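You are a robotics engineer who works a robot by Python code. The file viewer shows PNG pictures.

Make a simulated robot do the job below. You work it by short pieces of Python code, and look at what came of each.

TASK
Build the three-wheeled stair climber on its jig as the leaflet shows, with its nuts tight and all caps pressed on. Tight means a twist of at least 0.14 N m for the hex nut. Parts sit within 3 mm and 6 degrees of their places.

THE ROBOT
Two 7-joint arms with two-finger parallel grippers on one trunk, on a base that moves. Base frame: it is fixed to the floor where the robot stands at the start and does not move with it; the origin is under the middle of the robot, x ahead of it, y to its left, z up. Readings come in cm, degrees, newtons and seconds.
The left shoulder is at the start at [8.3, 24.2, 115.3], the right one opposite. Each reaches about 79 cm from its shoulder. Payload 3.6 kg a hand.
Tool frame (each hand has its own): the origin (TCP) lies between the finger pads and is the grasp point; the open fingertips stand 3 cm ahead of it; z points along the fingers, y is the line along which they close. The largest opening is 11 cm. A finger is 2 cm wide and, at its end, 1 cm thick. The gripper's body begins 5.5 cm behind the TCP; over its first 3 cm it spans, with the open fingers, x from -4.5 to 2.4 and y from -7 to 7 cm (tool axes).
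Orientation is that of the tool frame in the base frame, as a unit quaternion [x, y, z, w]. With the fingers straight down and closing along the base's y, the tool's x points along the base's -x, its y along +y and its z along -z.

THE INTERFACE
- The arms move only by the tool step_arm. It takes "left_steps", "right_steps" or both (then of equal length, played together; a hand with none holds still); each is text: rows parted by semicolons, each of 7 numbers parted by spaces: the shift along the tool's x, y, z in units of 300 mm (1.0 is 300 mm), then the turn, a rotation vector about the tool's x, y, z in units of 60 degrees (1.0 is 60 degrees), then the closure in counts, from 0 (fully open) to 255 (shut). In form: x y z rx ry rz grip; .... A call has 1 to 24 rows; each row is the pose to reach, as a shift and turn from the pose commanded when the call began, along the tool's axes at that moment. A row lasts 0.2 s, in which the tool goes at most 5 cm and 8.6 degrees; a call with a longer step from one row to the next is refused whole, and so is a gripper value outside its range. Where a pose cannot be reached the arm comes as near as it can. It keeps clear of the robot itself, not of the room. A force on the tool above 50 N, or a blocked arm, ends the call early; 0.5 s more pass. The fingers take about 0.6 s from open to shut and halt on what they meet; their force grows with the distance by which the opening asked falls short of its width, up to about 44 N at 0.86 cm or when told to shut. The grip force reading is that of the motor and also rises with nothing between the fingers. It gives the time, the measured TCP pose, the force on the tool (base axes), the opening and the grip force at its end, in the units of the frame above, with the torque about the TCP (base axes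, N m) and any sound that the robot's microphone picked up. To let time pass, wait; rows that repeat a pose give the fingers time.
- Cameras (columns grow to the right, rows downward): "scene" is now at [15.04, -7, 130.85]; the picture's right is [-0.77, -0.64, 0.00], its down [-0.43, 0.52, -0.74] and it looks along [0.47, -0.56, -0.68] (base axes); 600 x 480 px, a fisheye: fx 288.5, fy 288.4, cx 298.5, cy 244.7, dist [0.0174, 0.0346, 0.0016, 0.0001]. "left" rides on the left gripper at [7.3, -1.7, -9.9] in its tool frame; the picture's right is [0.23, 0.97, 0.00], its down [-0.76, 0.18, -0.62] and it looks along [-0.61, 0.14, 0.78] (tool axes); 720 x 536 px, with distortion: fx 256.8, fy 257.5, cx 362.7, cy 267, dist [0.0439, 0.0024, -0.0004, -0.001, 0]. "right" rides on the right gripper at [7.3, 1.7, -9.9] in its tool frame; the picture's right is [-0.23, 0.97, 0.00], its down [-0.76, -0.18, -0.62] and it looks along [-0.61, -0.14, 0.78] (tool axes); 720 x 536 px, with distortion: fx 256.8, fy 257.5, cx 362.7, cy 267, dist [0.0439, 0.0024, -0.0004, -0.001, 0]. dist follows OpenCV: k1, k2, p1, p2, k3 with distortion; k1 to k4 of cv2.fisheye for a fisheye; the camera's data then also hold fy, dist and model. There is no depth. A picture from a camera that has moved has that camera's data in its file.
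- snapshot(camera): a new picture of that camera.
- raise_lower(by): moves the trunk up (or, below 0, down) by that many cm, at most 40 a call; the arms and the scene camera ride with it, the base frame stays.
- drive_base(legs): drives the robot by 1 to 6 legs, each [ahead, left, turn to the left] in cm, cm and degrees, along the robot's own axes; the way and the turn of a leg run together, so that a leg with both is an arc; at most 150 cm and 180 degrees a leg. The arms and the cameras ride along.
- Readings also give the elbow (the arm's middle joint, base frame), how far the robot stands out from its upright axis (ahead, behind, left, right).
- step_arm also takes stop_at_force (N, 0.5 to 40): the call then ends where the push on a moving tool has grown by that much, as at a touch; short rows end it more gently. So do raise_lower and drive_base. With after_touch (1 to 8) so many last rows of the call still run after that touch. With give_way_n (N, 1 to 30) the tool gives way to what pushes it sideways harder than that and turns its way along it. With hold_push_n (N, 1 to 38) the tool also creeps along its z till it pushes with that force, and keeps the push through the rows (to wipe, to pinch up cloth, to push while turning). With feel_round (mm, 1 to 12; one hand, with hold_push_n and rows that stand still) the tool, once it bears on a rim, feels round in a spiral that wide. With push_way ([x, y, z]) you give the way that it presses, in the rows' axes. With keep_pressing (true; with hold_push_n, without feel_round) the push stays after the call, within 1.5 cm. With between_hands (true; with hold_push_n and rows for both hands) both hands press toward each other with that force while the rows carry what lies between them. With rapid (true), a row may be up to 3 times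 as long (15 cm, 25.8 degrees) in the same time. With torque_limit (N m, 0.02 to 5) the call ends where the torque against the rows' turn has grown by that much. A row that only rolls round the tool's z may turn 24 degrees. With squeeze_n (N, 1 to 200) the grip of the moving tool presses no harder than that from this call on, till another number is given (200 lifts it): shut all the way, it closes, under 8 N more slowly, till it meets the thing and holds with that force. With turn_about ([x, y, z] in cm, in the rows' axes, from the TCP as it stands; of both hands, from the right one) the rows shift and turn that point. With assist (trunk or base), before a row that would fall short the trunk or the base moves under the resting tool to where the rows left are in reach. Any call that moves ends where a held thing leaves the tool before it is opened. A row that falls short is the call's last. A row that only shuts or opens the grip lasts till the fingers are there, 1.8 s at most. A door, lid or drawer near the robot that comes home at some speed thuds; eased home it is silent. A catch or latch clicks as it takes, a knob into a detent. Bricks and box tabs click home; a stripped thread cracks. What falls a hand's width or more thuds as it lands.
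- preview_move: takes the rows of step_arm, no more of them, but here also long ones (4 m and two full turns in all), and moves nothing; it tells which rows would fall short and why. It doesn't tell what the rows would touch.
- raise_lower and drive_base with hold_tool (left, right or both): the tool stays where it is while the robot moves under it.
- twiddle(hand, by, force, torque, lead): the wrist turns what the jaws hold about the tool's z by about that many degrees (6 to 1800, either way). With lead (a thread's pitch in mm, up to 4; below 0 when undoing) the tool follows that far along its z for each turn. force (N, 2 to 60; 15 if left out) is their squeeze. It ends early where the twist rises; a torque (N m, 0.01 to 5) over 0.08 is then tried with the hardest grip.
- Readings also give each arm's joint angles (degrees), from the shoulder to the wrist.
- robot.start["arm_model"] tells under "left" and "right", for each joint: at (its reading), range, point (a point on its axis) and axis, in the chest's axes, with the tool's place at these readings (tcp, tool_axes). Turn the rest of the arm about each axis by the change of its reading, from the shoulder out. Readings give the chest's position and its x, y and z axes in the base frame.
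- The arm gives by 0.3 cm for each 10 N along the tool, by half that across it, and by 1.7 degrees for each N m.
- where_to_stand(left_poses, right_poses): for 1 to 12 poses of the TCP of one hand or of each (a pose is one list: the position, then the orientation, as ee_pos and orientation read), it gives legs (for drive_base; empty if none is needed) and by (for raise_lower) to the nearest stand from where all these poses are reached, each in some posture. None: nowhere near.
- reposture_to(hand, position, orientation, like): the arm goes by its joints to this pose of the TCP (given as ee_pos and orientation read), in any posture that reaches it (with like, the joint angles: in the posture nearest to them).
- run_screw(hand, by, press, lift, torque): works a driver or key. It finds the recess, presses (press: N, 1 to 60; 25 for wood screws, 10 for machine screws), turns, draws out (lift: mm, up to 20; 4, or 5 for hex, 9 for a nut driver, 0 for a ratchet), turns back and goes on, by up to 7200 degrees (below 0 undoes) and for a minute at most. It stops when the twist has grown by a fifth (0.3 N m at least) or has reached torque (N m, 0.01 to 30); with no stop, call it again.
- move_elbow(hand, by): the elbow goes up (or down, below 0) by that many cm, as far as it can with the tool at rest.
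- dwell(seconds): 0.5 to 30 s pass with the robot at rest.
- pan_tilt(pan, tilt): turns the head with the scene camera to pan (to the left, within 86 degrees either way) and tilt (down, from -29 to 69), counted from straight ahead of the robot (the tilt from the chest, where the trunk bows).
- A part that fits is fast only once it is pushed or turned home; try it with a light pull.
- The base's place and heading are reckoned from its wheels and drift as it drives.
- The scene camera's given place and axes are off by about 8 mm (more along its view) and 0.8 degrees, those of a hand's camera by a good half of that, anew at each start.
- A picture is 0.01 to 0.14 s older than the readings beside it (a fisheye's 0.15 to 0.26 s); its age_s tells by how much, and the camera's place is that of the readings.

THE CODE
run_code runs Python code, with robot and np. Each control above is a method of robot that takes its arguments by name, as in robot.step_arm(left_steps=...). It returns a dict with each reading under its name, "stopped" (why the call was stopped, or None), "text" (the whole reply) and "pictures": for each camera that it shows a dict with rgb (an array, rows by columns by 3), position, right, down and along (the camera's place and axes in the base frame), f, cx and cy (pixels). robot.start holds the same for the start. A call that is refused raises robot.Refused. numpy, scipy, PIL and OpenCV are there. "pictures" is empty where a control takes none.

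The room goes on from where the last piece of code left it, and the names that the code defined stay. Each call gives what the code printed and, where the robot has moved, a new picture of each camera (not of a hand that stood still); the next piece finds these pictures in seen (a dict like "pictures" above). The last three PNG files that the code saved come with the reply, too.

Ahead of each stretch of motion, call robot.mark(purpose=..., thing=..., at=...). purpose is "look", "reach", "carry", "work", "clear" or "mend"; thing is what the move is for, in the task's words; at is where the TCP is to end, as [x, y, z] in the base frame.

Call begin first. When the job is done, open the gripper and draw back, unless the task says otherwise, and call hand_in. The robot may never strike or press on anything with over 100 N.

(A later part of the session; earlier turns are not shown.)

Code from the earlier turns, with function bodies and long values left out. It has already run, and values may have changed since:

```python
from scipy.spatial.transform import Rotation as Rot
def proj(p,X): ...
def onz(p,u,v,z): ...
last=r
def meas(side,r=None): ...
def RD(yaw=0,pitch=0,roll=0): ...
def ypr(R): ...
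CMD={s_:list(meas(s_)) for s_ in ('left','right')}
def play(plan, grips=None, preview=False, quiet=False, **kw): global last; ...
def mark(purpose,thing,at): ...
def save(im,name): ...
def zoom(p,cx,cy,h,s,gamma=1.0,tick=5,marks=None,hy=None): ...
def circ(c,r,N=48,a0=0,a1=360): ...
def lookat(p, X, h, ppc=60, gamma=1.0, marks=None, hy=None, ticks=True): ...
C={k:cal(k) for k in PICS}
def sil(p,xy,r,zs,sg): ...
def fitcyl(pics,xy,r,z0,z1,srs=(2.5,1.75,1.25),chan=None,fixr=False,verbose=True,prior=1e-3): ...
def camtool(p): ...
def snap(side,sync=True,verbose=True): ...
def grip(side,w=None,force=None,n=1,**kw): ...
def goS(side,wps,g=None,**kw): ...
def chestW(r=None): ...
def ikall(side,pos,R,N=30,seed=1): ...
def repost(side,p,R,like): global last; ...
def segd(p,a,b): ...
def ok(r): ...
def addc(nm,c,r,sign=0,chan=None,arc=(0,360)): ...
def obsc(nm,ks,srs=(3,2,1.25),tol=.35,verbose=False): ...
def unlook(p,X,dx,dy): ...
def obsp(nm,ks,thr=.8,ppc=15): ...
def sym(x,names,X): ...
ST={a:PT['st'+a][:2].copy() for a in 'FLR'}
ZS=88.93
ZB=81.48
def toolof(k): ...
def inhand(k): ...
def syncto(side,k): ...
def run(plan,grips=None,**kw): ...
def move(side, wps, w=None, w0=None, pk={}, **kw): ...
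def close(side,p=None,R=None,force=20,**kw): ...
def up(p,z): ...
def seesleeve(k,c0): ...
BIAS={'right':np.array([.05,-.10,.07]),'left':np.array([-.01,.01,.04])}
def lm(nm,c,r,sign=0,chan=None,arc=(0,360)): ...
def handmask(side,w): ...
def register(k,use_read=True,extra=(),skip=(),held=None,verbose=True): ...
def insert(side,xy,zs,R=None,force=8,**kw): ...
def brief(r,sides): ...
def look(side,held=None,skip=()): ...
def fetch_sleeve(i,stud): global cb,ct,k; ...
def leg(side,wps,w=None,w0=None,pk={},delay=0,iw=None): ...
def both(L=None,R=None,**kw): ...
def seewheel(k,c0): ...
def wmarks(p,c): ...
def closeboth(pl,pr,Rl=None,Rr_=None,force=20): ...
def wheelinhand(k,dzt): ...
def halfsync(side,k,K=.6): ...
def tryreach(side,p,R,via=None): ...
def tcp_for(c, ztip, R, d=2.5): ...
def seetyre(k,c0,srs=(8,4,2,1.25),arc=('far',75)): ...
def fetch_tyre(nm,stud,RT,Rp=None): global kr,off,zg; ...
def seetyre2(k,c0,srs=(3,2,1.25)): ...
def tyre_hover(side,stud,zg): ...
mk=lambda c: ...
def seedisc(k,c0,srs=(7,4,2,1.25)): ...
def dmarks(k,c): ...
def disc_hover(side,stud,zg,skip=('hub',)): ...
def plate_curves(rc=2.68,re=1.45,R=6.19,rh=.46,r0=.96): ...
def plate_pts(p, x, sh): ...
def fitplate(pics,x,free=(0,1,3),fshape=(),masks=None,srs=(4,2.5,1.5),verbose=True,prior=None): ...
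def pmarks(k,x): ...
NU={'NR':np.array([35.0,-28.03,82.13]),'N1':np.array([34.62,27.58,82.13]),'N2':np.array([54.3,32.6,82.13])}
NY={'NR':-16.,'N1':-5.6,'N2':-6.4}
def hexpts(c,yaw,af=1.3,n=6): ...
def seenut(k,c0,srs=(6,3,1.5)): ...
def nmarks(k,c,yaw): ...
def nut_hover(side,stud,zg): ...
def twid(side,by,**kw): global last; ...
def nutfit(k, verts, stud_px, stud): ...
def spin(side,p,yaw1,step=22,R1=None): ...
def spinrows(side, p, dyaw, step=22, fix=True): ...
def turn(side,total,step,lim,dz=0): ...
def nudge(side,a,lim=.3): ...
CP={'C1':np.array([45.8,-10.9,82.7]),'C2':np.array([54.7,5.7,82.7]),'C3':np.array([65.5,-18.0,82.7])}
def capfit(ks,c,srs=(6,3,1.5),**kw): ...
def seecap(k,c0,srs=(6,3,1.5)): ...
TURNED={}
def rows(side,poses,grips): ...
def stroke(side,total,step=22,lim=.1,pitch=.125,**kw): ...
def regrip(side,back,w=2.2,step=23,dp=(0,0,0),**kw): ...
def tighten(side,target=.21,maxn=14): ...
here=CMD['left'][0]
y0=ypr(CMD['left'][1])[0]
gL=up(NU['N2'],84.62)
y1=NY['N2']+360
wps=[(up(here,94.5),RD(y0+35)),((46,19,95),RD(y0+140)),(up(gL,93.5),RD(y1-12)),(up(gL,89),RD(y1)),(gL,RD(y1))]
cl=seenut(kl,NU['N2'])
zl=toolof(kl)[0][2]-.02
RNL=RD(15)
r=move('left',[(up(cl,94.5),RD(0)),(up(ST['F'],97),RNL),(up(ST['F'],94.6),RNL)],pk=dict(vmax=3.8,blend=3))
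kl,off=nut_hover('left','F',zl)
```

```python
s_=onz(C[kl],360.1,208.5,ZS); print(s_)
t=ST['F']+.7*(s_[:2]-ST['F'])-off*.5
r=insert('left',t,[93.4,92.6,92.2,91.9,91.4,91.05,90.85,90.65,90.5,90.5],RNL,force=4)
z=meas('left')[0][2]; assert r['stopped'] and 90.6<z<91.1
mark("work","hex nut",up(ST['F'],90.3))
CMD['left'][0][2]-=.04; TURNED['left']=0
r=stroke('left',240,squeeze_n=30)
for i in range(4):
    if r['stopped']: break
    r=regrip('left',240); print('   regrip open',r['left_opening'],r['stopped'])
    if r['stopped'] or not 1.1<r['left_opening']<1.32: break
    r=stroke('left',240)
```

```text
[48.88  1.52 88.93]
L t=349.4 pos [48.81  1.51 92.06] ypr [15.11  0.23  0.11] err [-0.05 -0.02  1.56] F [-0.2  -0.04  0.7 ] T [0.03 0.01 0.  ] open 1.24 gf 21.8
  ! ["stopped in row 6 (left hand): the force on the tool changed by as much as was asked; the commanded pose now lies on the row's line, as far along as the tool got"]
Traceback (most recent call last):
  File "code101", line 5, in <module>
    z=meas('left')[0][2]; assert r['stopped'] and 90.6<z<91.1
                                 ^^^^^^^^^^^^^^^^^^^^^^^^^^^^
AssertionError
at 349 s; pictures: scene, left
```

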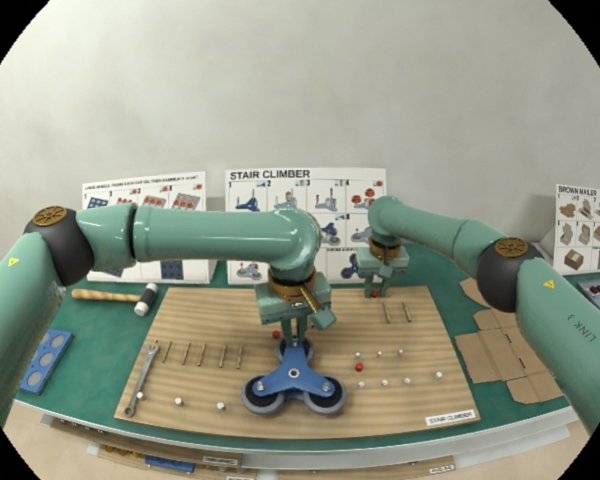

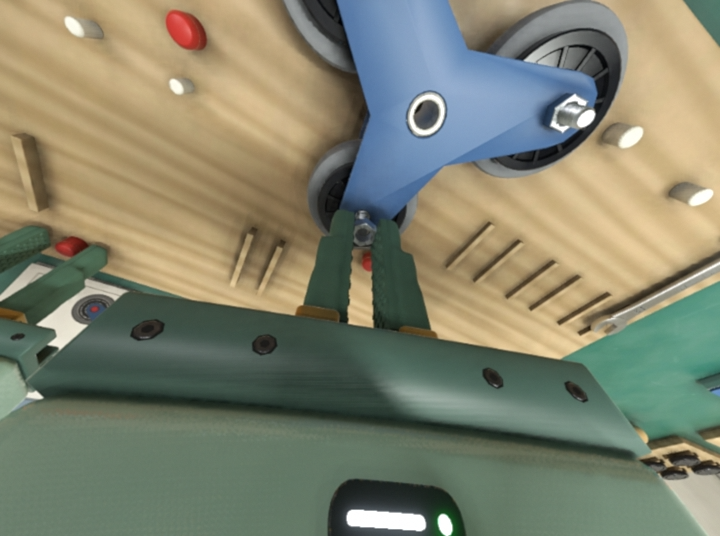

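```python
kl=snap('left',sync=False,verbose=False); register(kl,held=(1,-2.4,-3.2)); tp=toolof(kl)[0]
c=seenut(kl,up(tp,tp[2]-2.51),srs=(3,2,1.25)); print(c-tp)
save(zoom(C[kl],362,222,30,16,.7,marks=nmarks(kl,c,15)+[(proj(C[kl],circ(up(t,87.2),.4,16)),(0,0,255)),(proj(C[kl],circ(up(t,ZS),.3,16)),(255,255,0))]),'a.png')
```

```text
reg q56l pose [48.73  1.45 92.05] [15.09  0.14  0.02] dp [ 0.1   0.17 -0.01  0.06 -0.05 -0.11] pgA:0.6 pgB:0.1 hub:0.9 sp0:0.5 sp1:0.3
c [48.74  1.45 89.54] r [0.42] dz [0.] med [0.1] n [52]
[ 0.01 -0.01 -2.51]
at 349 s; pictures: a.png
```

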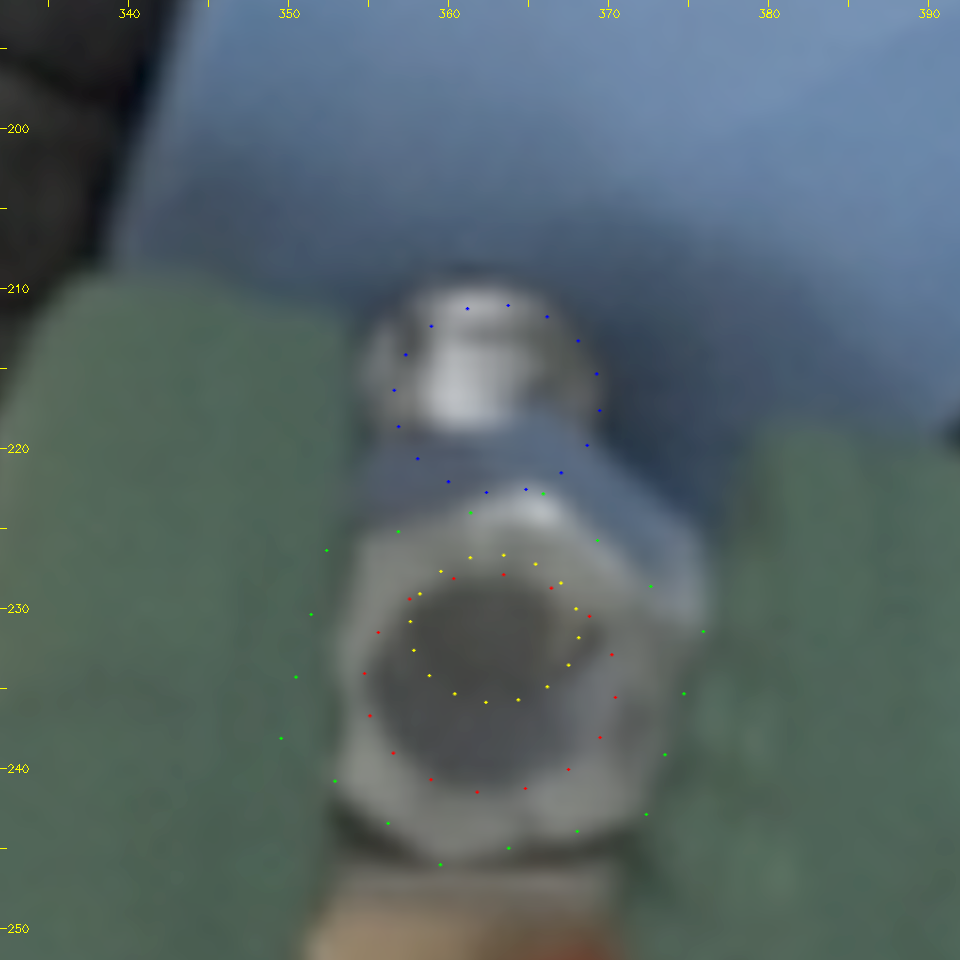

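```python
t=CMD['left'][0][:2]+np.array([.08,.02])
mark("carry","hex nut",up(ST['F'],90.85))
r=insert('left',t,[92.15,91.9,91.4,91.05,90.85,90.65,90.5,90.5],RNL,force=4)
```

```text
L t=351.2 pos [48.96  1.43 90.94] ypr [15.11  0.23  0.22] err [ 0.02 -0.11  0.44] F [ 0.81  0.49 -1.  ] T [-0.03 -0.03  0.05] open 1.24 gf 22.1
  ! ["stopped in row 7 (left hand): the force on the tool changed by as much as was asked; the commanded pose now lies on the row's line, as far along as the tool got"]
at 351 s; pictures: scene, left
```

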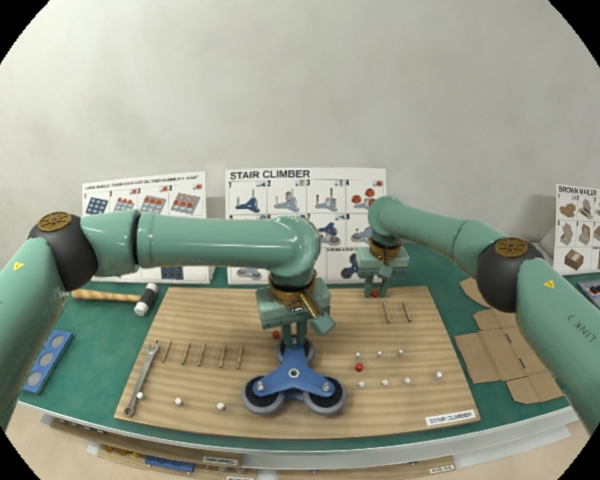

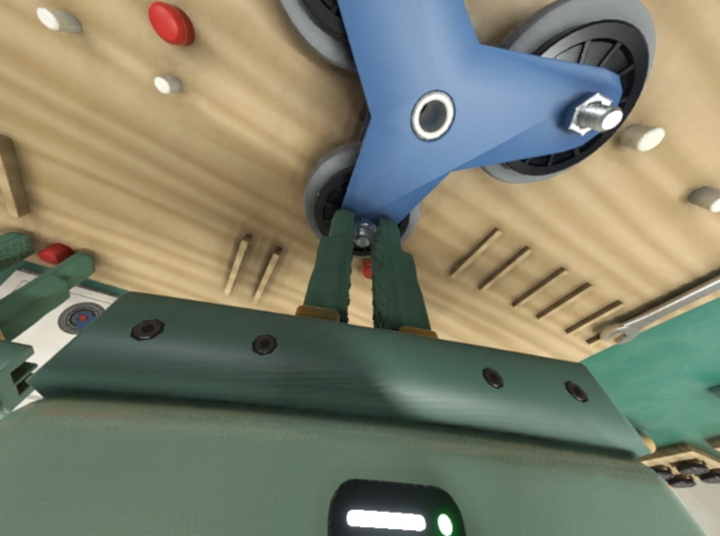

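```python
mark("work","hex nut",up(ST['F'],90.3))
CMD['left'][0][2]-=.02; CMD['left'][0]=CMD['left'][0]+[0,0,0]; TURNED['left']=0
p0,R0=CMD['left']
def stroke(side,total,step=22,lim=.1,pitch=.125,dz=0,**kw):
    p0,R0=CMD[side]; n=int(np.ceil(total/step)); f=(np.arange(n)+1)/n
    ps=[(p0-[0,0,pitch*total/360*x+dz],R0*Rot.from_euler('z',total*x,degrees=True)) for x in f]
    y0=ypr(meas(side)[1])[0]
    r=run({side:ps},torque_limit=lim,**kw)
    d=(y0-ypr(meas(side)[1])[0]+20)%360-20; TURNED[side]=TURNED.get(side,0)+d
    print('   turned %.1f total %.1f'%(d,TURNED[side]))
    if r['stopped']: CMD[side]=[up(p0,p0[2]-pitch*d/360-dz),R0*Rot.from_euler('z',d,degrees=True)]
    return r
r=stroke('left',240,dz=.07,squeeze_n=30)
for i in range(4):
    if r['stopped']: break
    r=regrip('left',240); print('   regrip open',r['left_opening'],r['stopped'])
    if r['stopped'] or not 1.1<r['left_opening']<1.32: break
    r=stroke('left',240)
```

```text
L t=353.9 pos [48.93  1.58 90.7 ] ypr [135.21   0.01  -0.26] err [-0.01  0.03 -0.03] F [1.23 1.82 1.9 ] T [ 0.06 -0.06 -0.01] open 1.22 gf 26.0
   turned 239.9 total 239.9
   regrip open 1.2 None
L t=360.6 pos [48.93  1.59 90.61] ypr [135.21   0.05   0.16] err [-0.01  0.04 -0.03] F [-1.13  1.38  0.1 ] T [ 0.05 -0.01  0.  ] open 1.2 gf 25.3
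   turned 239.9 total 479.8
   regrip open 1.2 None
L t=367.5 pos [48.93  1.47 90.52] ypr [134.9   -0.06   0.1 ] err [-0.01 -0.07 -0.04] F [-0.49  0.81  2.7 ] T [-0.03 -0.05 -0.01] open 1.2 gf 24.4
   turned 240.1 total 719.9
   regrip open 1.2 None
L t=374.3 pos [48.93  1.54 90.43] ypr [135.06   0.16  -0.05] err [-0.01  0.   -0.05] F [0.01 0.41 0.1 ] T [ 0.05  0.06 -0.03] open 1.2 gf 24.7
   turned 240.3 total 960.1
   regrip open 1.2 None
L t=380.9 pos [48.88  1.56 90.29] ypr [135.21   0.06  -0.36] err [-0.06  0.01 -0.1 ] F [ 0.29  0.07 -1.  ] T [ 0.   -0.05  0.04] open 1.2 gf 24.2
   turned 239.8 total 1199.9
at 381 s; pictures: scene, left
```

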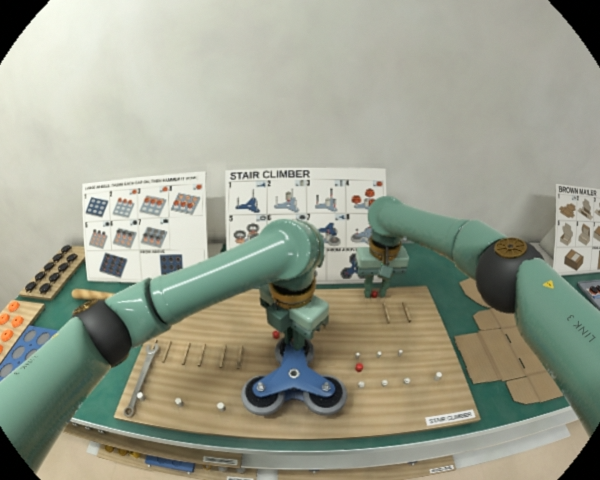

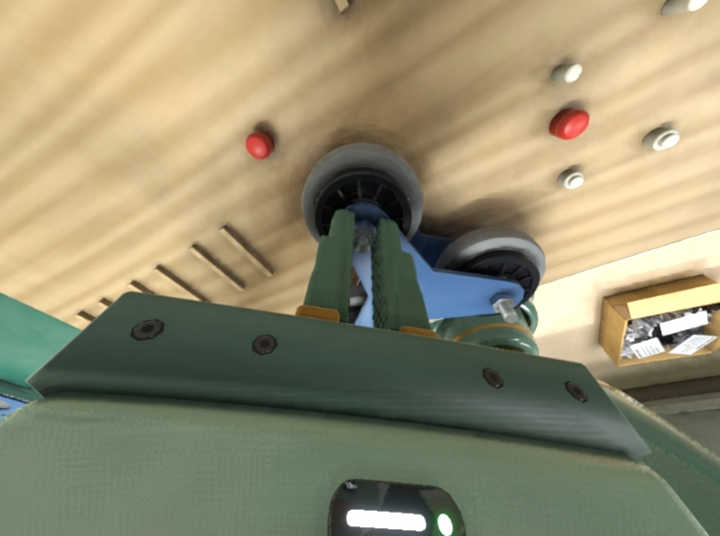

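```python
r=regrip('left',240,dp=(0,0,.06),squeeze_n=200); print(r['left_opening'],r['left_grip_force'])
r=stroke('left',230,step=14,lim=.1)
if r['stopped']: CMD['left']=[up(meas('left')[0]-BIAS['left'],meas('left')[0][2]-BIAS['left'][2]),meas('left')[1]]
r=regrip('left',240 if TURNED['left']>1400 else 180); brief(r,['left'])
r=stroke('left',69,step=3,lim=.21,pitch=0)
```

```text
1.22 43.7
L t=388.3 pos [49.    1.61 90.32] ypr [145.16  -0.35   0.22] err [ 0.06  0.07 -0.05] F [ 1.24 -0.95 -0.5 ] T [ 0.02 -0.01  0.06] open 1.22 gf 43.9
   turned 230.2 total 1430.1
L t=392.1 pos [48.95  1.5  90.41] ypr [25.33  0.01  0.11] err [ 0.01 -0.05  0.04] F [-0.22  0.05  0.9 ] T [0.06 0.02 0.02] open 1.22 gf 44.1
L t=398.3 pos [48.86  1.59 90.37] ypr [-39.76  -0.2    0.15] err [-0.09  0.05 -0.  ] F [-2.65 -0.08  1.9 ] T [0.   0.04 0.01] open 1.23 gf 44.3
  ! ['stopped in row 23 (left hand): the torque grew by the amount asked; the commanded pose is now the measured one']
   turned 65.1 total 1495.2
at 398 s; pictures: scene, left
```

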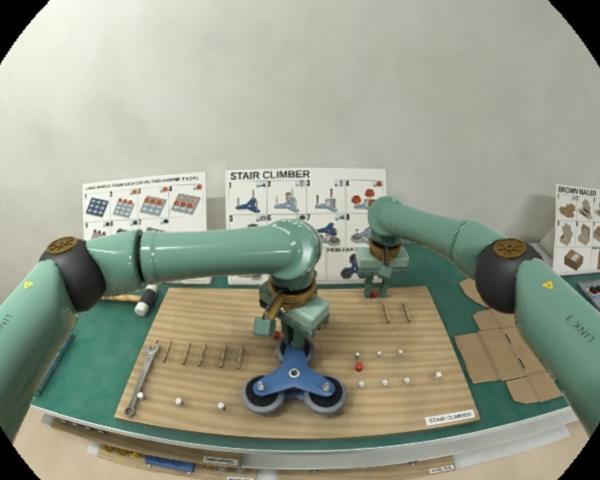

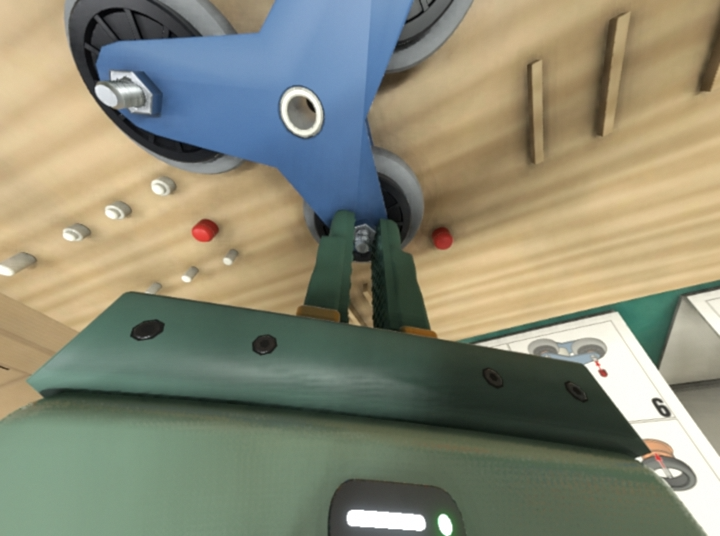

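```python
CMD['left']=[meas('left')[0]-BIAS['left'],meas('left')[1]]
p0,R0=CMD['left']
r=play({'left':[(p0,R0*Rot.from_euler('z',a,degrees=True)) for a in (1.5,3,4)]},torque_limit=.34); print(r['stopped'])
kl=snap('left',sync=False,verbose=False); register(kl,held=(1,-2.4,-3.2))
X=up(ST['R'],87.69); uv=proj(C[kl],X)[0]
save(zoom(C[kl],uv[0],uv[1],50,9,marks=[(proj(C[kl],hexpts(X,0,n=3)),(0,255,0)),(proj(C[kl],circ(up(X,ZS),.3,12)),(0,0,255))]),'a.png')
```

```text
L t=399.5 pos [48.86  1.58 90.36] ypr [-43.09  -0.31   0.1 ] err [-0.01  0.    0.03] F [-0.68 -0.15  0.5 ] T [0.04 0.01 0.22] open 1.23 gf 43.9
None
 reg q57l pose [48.83  1.52 90.29] [-43.15  -0.32  -0.02] dp [ 0.02  0.05  0.02  0.04 -0.06  0.08] hub:0.9 sp0:0.4 pg1:0.4 pg2:0.1 pg3:0.1
at 399 s; pictures: scene, left, a.png
```

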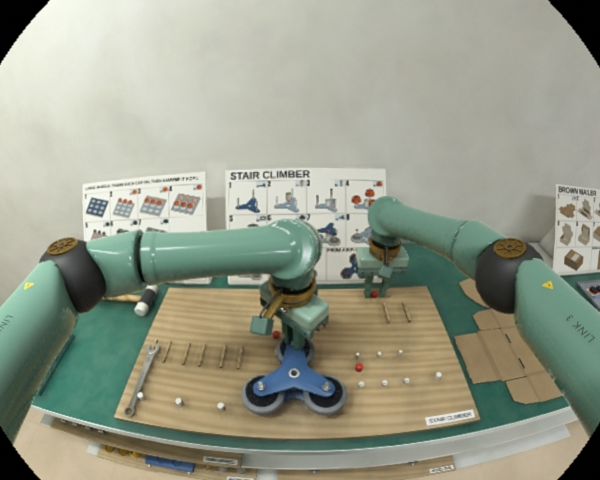

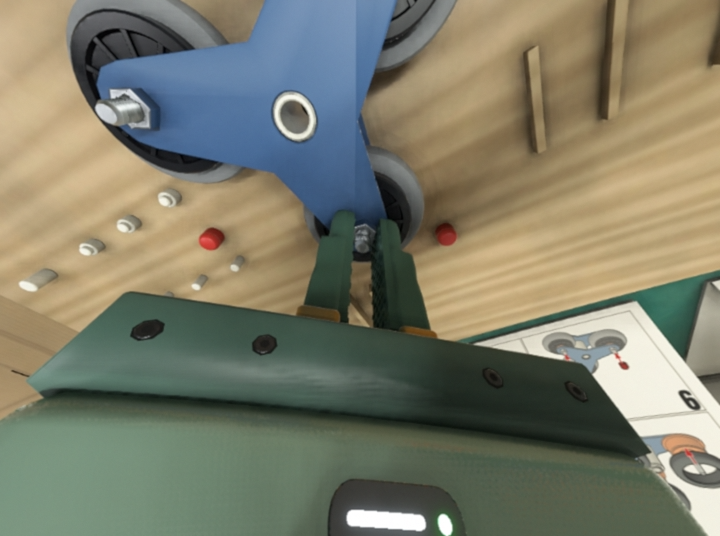

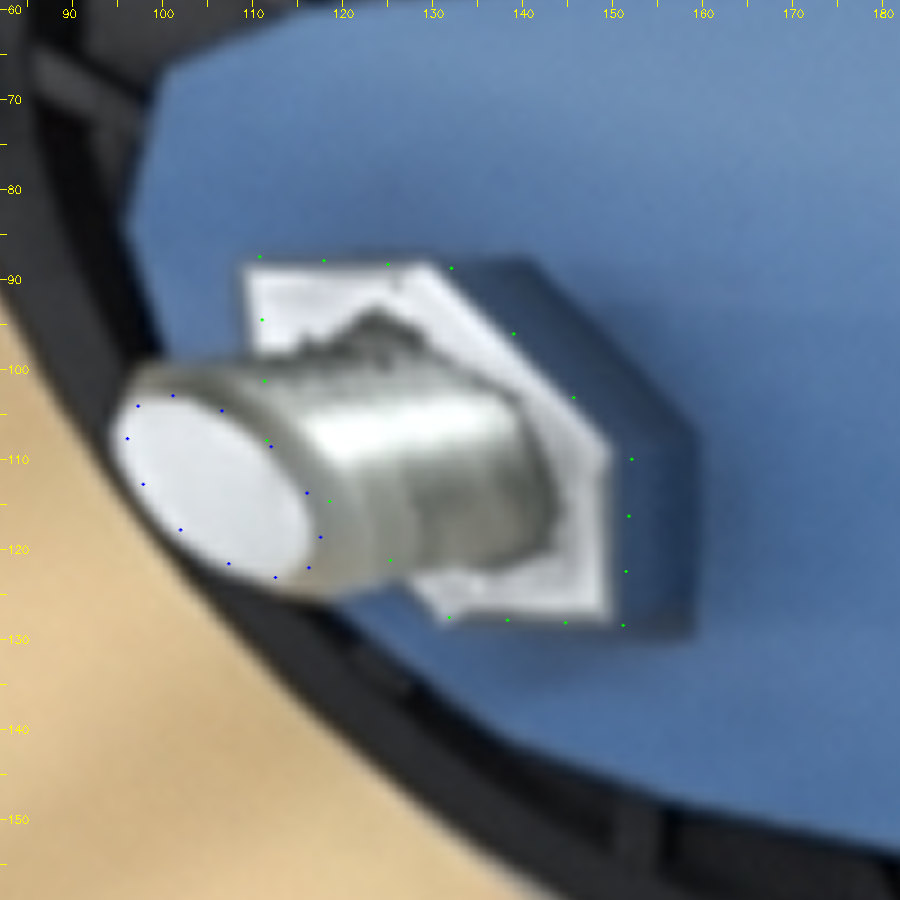

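```python
halfsync('left',kl)
here=CMD['left'][0]; g=up(ST['R'],90.32); RQ=RD(-59)
mark("reach","hex nut",g)
r=move('left',[(up(here,93.8),None),(up(g,93.8),RQ),(g,RQ)],w0=2.7,pk=dict(vmax=2.4,blend=1.4))
kl=look('left',held=(1,-2.4,-3.2))
X=up(ST['R'],87.72); uv=proj(C[kl],X)[0]; print(proj(C[kl],up(X,ZS)))
save(zoom(C[kl],uv[0],uv[1],35,12,marks=[(proj(C[kl],hexpts(X,ypr(toolof(kl)[1])[0],n=3)),(0,255,0)),(proj(C[kl],circ(up(X,ZS),.3,12)),(0,0,255))]),'a.png')
```

```text
L t=402.1 pos [39.28 -3.81 90.36] ypr [-58.75  -0.13   0.19] err [-0.16 -0.17  0.04] F [ 0.84  0.81 -0.2 ] T [-0.02  0.01 -0.03] open 2.71 gf 0.1
 reg q58l pose [39.3  -3.77 90.34] [-58.85  -0.16   0.18] dp [-0.08  0.1  -0.06 -0.   -0.    0.07] hub:1.1
[[366.25 246.15]]
at 402 s; pictures: scene, left, a.png
```

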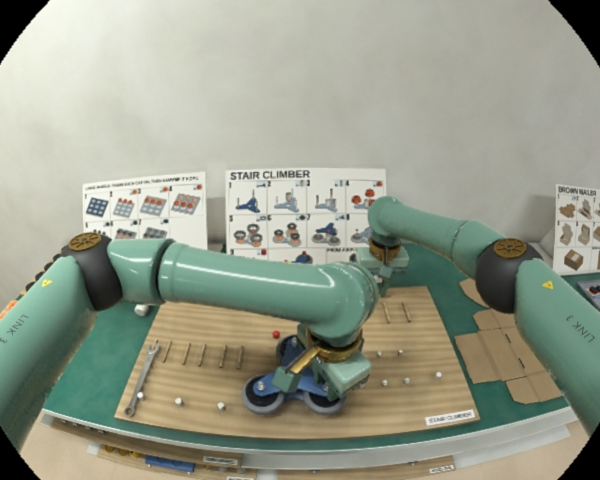

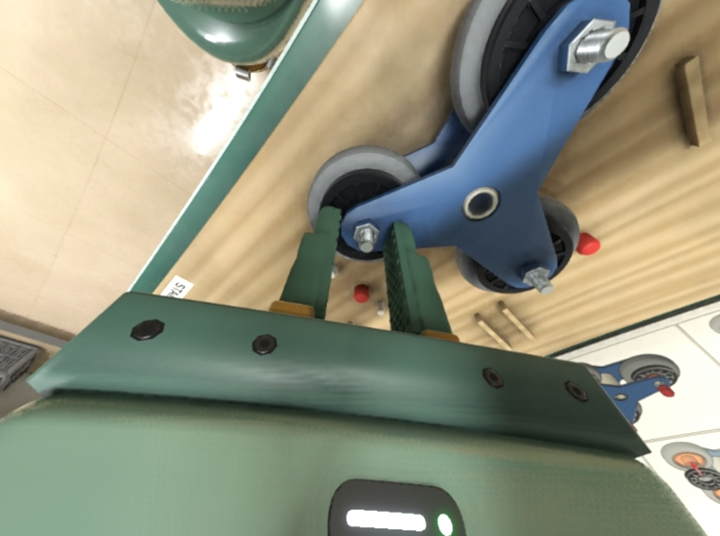

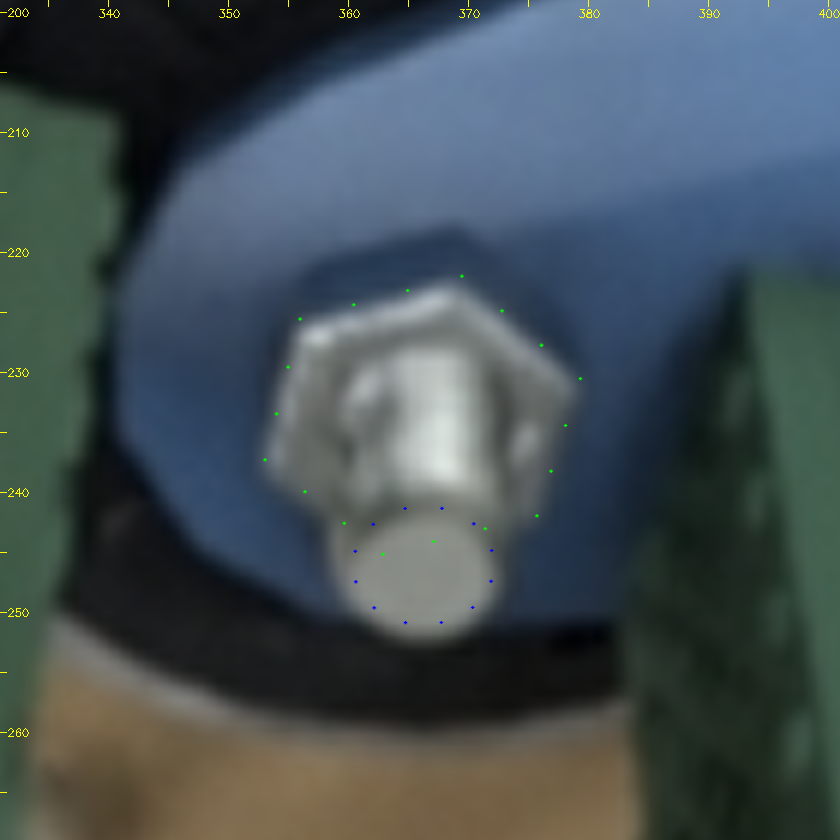

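```python
s_=onz(C[kl],365.9,247.2,ZS); d=(s_-toolof(kl)[0])[:2]; print(d)
mark("work","hex nut",up(ST['R'],90.3))
r=close('left',CMD['left'][0]+np.r_[d*.85,-.03],None,200)
p0,R0=CMD['left']
r=play({'left':[(p0,R0*Rot.from_euler('z',a,degrees=True)) for a in np.arange(2,17,2)]},torque_limit=.33); print(r['stopped'])
```

```text
[0.17 0.07]
L t=402.8 pos [39.54 -3.66 90.34] ypr [-58.75  -0.16   0.03] err [0.04 0.   0.04] F [-1.71 -1.51 -0.4 ] T [-0.06  0.15  0.07] open 1.21 gf 43.8
L t=405.5 pos [39.55 -3.63 90.34] ypr [-74.22   0.24  -0.09] err [0.04 0.02 0.04] F [-4.78 -2.    1.6 ] T [-0.08  0.21  0.26] open 1.22 gf 43.9
None
at 405 s; pictures: scene, left
```

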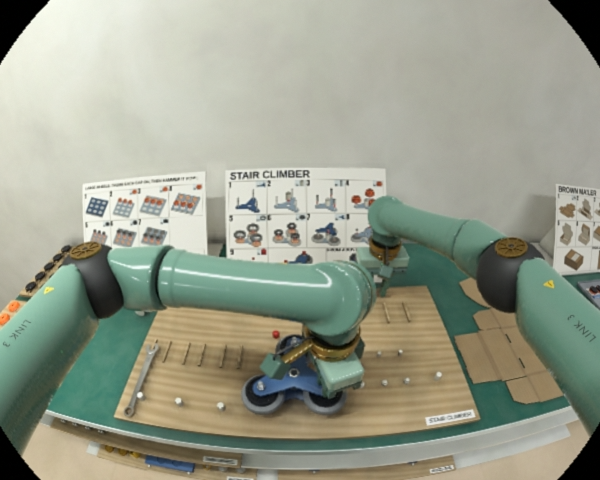

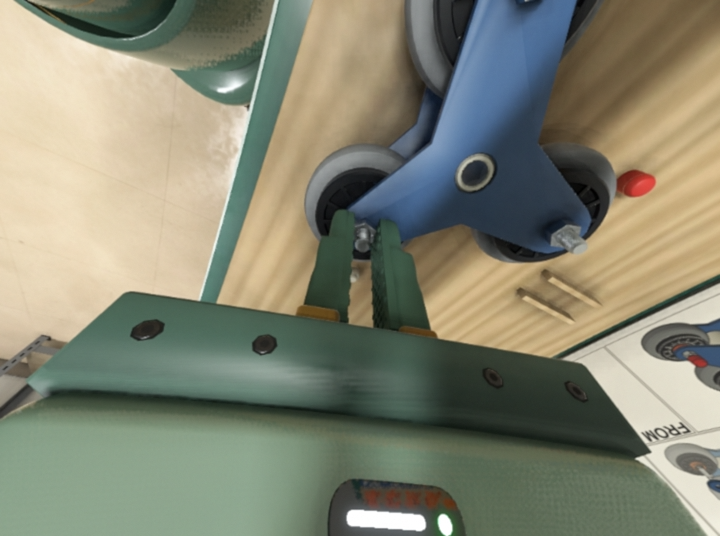

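```python
here=CMD['left'][0]; g=up(CP['C2'],84.83)
mark("reach","red cap",g)
r=move('left',[(up(here,94),RD(-66)),(up(g,94),RD(-8)),(up(g,89),RD(0)),(g,RD(0))],w0=2.8,pk=dict(vmax=3,blend=1.8))
kl=look('left',held=(1,-2,-3.3),skip=('hub',)); cl=seecap(kl,CP['C2']); print('rel',cl-toolof(kl)[0])
kr=look('right',held=(1,-2,-3.3)); cr=seecap(kr,CP['C3']); print('rel',cr-toolof(kr)[0])
def cmarks(k,c): return [(proj(C[k],circ(c,.64,16)),(0,255,0)),(proj(C[k],circ(c-[0,0,1.24],.73,16)),(0,160,255))]
save(np.hstack([zoom(C[kl],362,230,30,9,marks=cmarks(kl,cl)),zoom(C[kr],370,234,30,9,marks=cmarks(kr,cr))]),'a.png')
```

```text
L t=409.4 pos [55.18  5.38 84.65] ypr [-0.04 -0.01  0.11] err [ 0.18 -0.2  -0.18] F [-0.39 -0.09  0.5 ] T [0.06 0.01 0.  ] open 2.79 gf 0.0
 reg q59l pose [55.16  5.31 84.72] [-0.03 -0.09  0.01] dp [ 0.03  0.06 -0.11  0.05 -0.03 -0.  ] 
c [54.99  5.44 82.78] r [0.64 0.73] dz [ 0.   -1.24] med [0.6  0.18] n [60, 60]
rel [-0.17  0.12 -1.94]
 reg q60r pose [ 66.06 -17.9   85.07] [-0.01 -0.01  0.21] dp [-0.03 -0.11 -0.   -0.04 -0.05 -0.01] 
c [ 66.27 -17.94  82.78] r [0.64 0.73] dz [ 0.   -1.24] med [0.71 0.15] n [60, 58]
rel [ 0.2  -0.04 -2.29]
at 409 s; pictures: scene, left, a.png
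```

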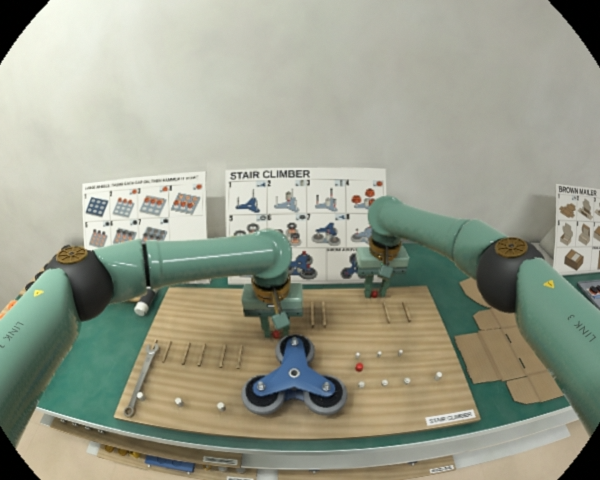

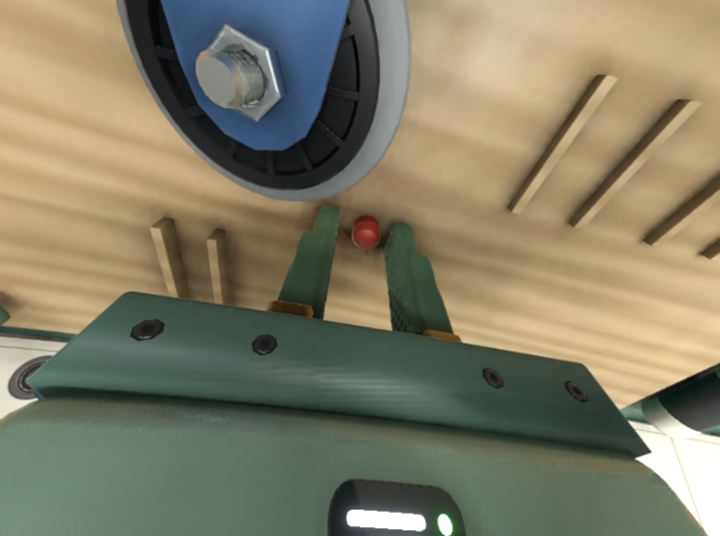

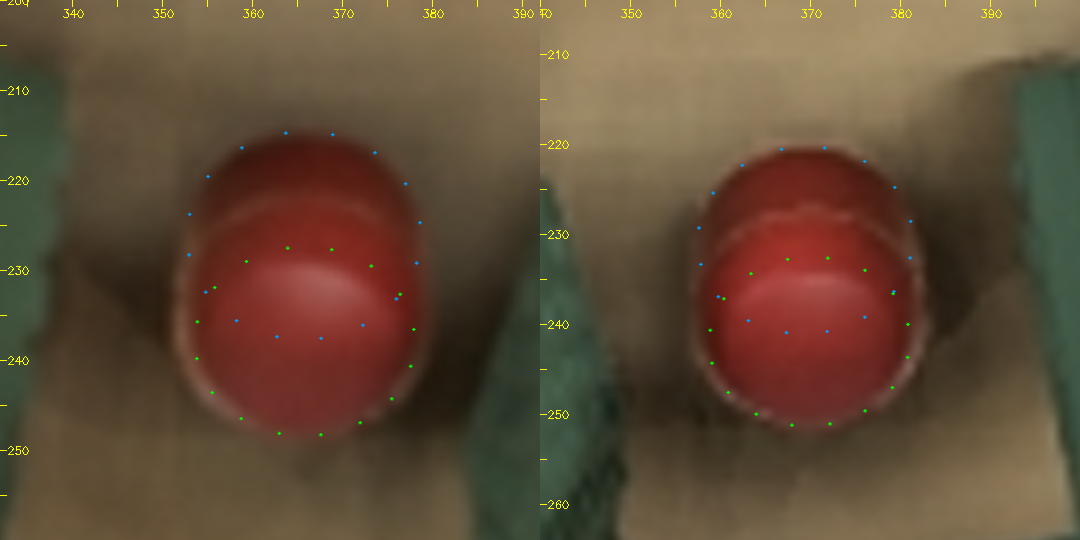

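```python
CMD['left'][0]=toolof(kl)[0].copy(); CMD['right'][0]=toolof(kr)[0].copy()
zl=84.8; zr=84.85
r=closeboth(up(cl+[.02,-.02,0],zl),up(cr-[.02,0,0],zr),RD(0),RD(0),36)
assert 1.2<r['right_opening']<1.5 and 1.2<r['left_opening']<1.5
zl=(zl+meas('left')[0][2]-BIAS['left'][2])/2; zr=(zr+meas('right')[0][2]-BIAS['right'][2])/2
mark("carry","red cap",up(ST['L'],91.1))
r=move('left',[(up(cl,95),RD(0)),(up(ST['L'],96.3),RD(0)),(up(ST['L'],94.7),RD(0))],pk=dict(vmax=3.2,blend=2.5))
def cap_hover(side,stud,zg):
    k=look(side,held=(1,-2,-3.4)); tp,R=toolof(k); zt=82.78+tp[2]-zg
    c=seecap(k,up(tp,zt),srs=(3,2,1.25)); X=up(ST[stud],ZS)
    print('cap-tcp',(c-tp),'cap-stud',c[:2]-ST[stud],'stud px',proj(C[k],X))
    cx=proj(C[k],c)[0]
    save(zoom(C[k],cx[0],cx[1]-15,40,12,marks=cmarks(k,c)+[(proj(C[k],circ(X,.3,12)),(0,0,255))]),'a.png')
    return k,(c-tp)[:2]
kl,off=cap_hover('left','L',zl)
```

```text
L t=410.4 pos [55.09  5.59 84.94] ypr [-0.04 -0.11 -0.01] err [0.08 0.17 0.14] F [-0.4   0.42 -0.6 ] T [-0.01 -0.    0.01] open 1.41 gf 32.2
R t=410.4 pos [ 66.28 -17.94  84.97] ypr [-0.04 -0.27  0.32] err [ 0.04 -0.    0.12] F [-0.37 -0.19  1.5 ] T [0.04 0.05 0.  ] open 1.38 gf 33.0
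L t=412.8 pos [39.56  7.49 94.82] ypr [-0.04  0.11  0.01] err [-0.1   0.42  0.12] F [ 0.5 -0.4  0.4] T [-0.02 -0.03 -0.02] open 1.41 gf 32.6
 reg q61l pose [39.58  7.43 94.75] [-0.18  0.16 -0.07] dp [ 0.02  0.12 -0.14  0.01 -0.02 -0.06] pgA:0.2 pgB:0.3 pgC:0.2 hub:0.7 sp0:0.3 sp1:0.4 sp2:1.2 pg1:0.7 pg2:0.4
c [39.54  7.44 92.68] r [0.64 0.73] dz [ 0.   -1.24] med [0.18 0.45] n [60, 39]
cap-tcp [-0.04  0.01 -2.07] cap-stud [-0.13  0.37] stud px [[357.52 207.82]]
at 413 s; pictures: scene, right, left, a.png
```

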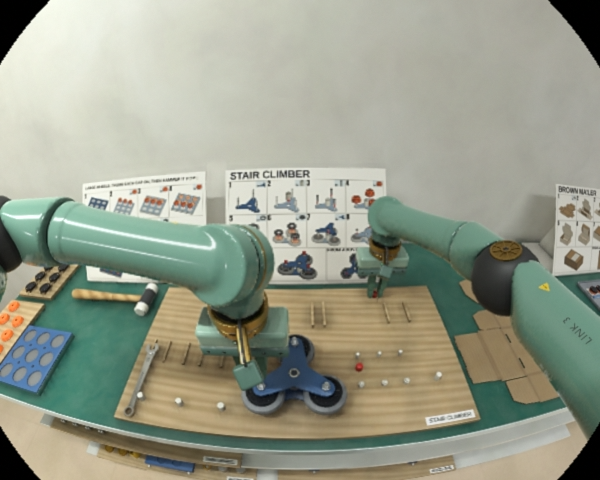

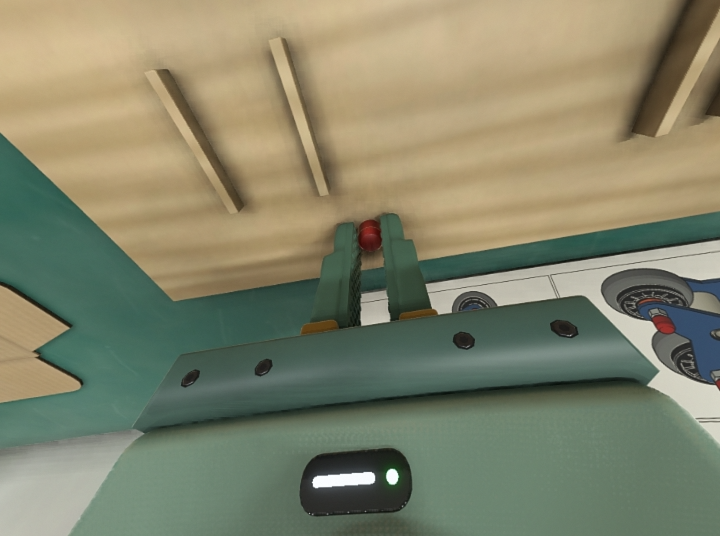

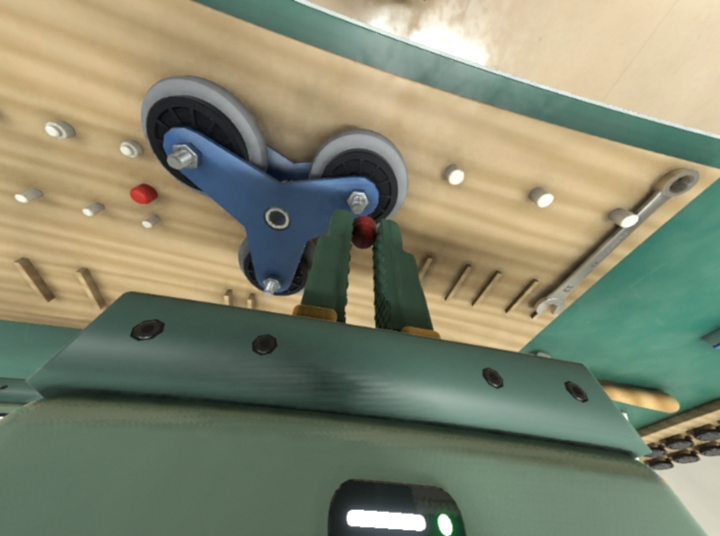

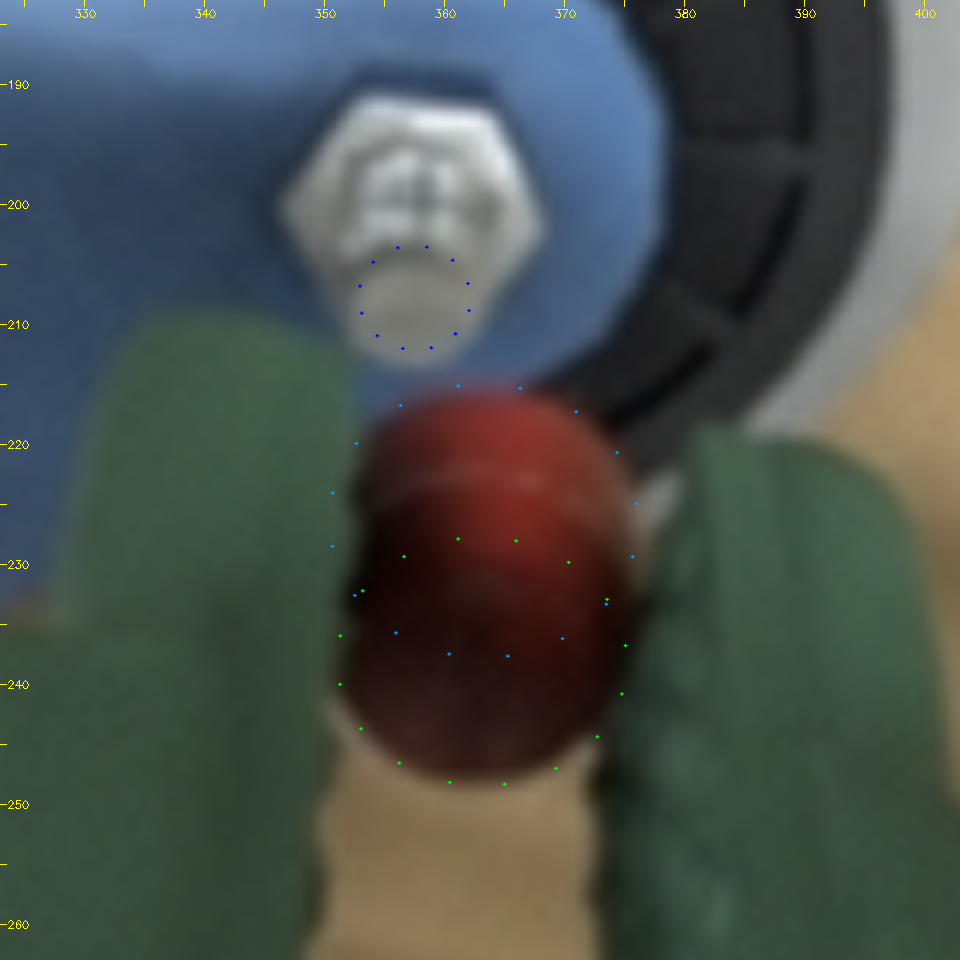

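```python
s_=onz(C[kl],357.2,209.0,ZS); print(s_)
CMD['left'][0]=CMD['left'][0]*.3+toolof(kl)[0]*.7
t=ST['L']+.7*(s_[:2]-ST['L'])-off*.7
r=insert('left',t,[93.6,92.8,92.45,92.15,91.8,91.5,91.25,91.0,90.8,90.7,90.7],RD(0),force=18)
print('cap bottom',meas('left')[0][2]-BIAS['left'][2]-(zl-ZB))
```

```text
[39.75  7.07 88.93]
L t=415.9 pos [39.8   7.1  91.55] ypr [-0.04  0.27 -0.32] err [0.05 0.04 0.85] F [-2.4  1.1  3.3] T [0.05 0.08 0.  ] open 1.41 gf 32.1
  ! ['heard: snap', "stopped in row 11 (left hand): the force on the tool changed by as much as was asked; the commanded pose now lies on the row's line, as far along as the tool got"]
cap bottom 88.13999999999999
at 416 s; pictures: scene, left
```

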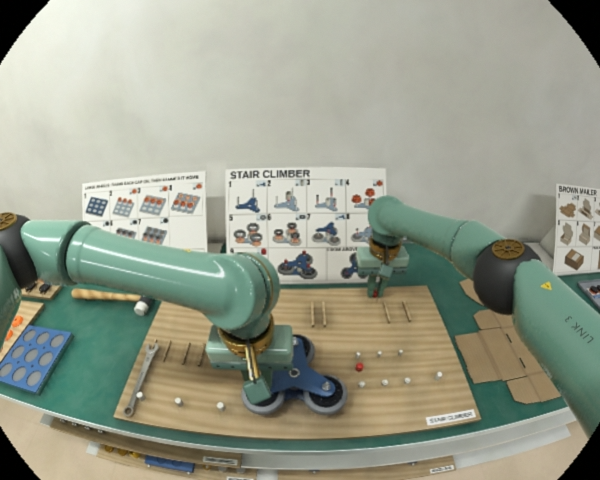

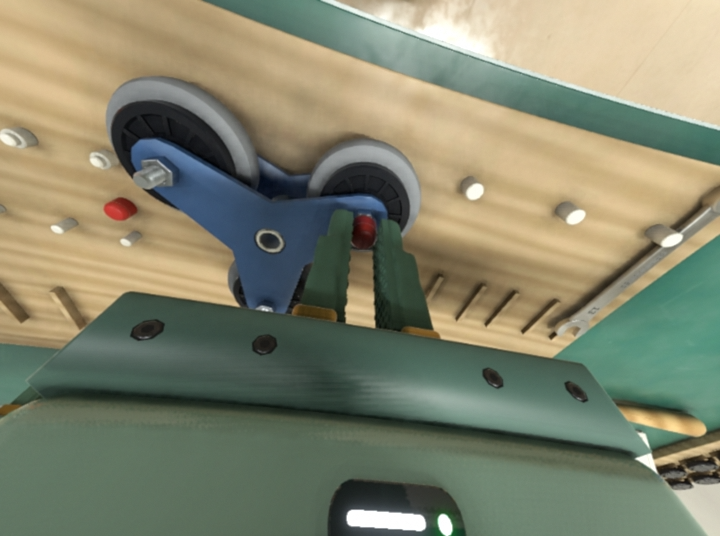

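```python
here=CMD['left'][0]
mark("carry","red cap",up(ST['F'],91.55))
r=both(L=leg('left',[(up(here,96.5),RD(0)),((38,25,102),RD(-12))],w0=3.2,pk=dict(vmax=3.6,blend=2.4)),
       R=leg('right',[(up(cr,95),RD(0)),(up(ST['F'],96.3),RD(0)),(up(ST['F'],94.7),RD(0))],delay=2,pk=dict(vmax=3.6,blend=2.5)))
kr,off=cap_hover('right','F',zr)
X=up(ST['L'],89.2); save(lookat(C[kr],X,2.5,90),'b.png')
```

```text
L t=420.3 pos [ 37.93  25.02 101.83] ypr [-12.01   0.61  -0.1 ] err [-0.07  0.02 -0.17] F [-0.54 -0.33  0.6 ] T [-0.03  0.   -0.01] open 3.21 gf 0.1
R t=420.3 pos [48.64  1.29 94.83] ypr [-0.04 -0.14  0.22] err [-0.2  -0.23  0.13] F [ 1.    0.12 -0.3 ] T [ 0.   -0.01  0.02] open 1.38 gf 33.0
 reg q62r pose [48.67  1.36 94.74] [ 0.04 -0.08  0.2 ] dp [-0.03 -0.09  0.04 -0.03 -0.04  0.03] hub:1.2 sp0:0.3 sp1:0.5 sp2:0.5 pg1:1.0 pg2:0.2 pg3:0.3
c [48.71  1.38 92.64] r [0.64 0.73] dz [ 0.   -1.24] med [0.1  0.69] n [60, 40]
cap-tcp [ 0.04  0.02 -2.09] cap-stud [-0.12 -0.14] stud px [[371.44 212.48]]
at 420 s; pictures: scene, right, left, a.png, b.png
```

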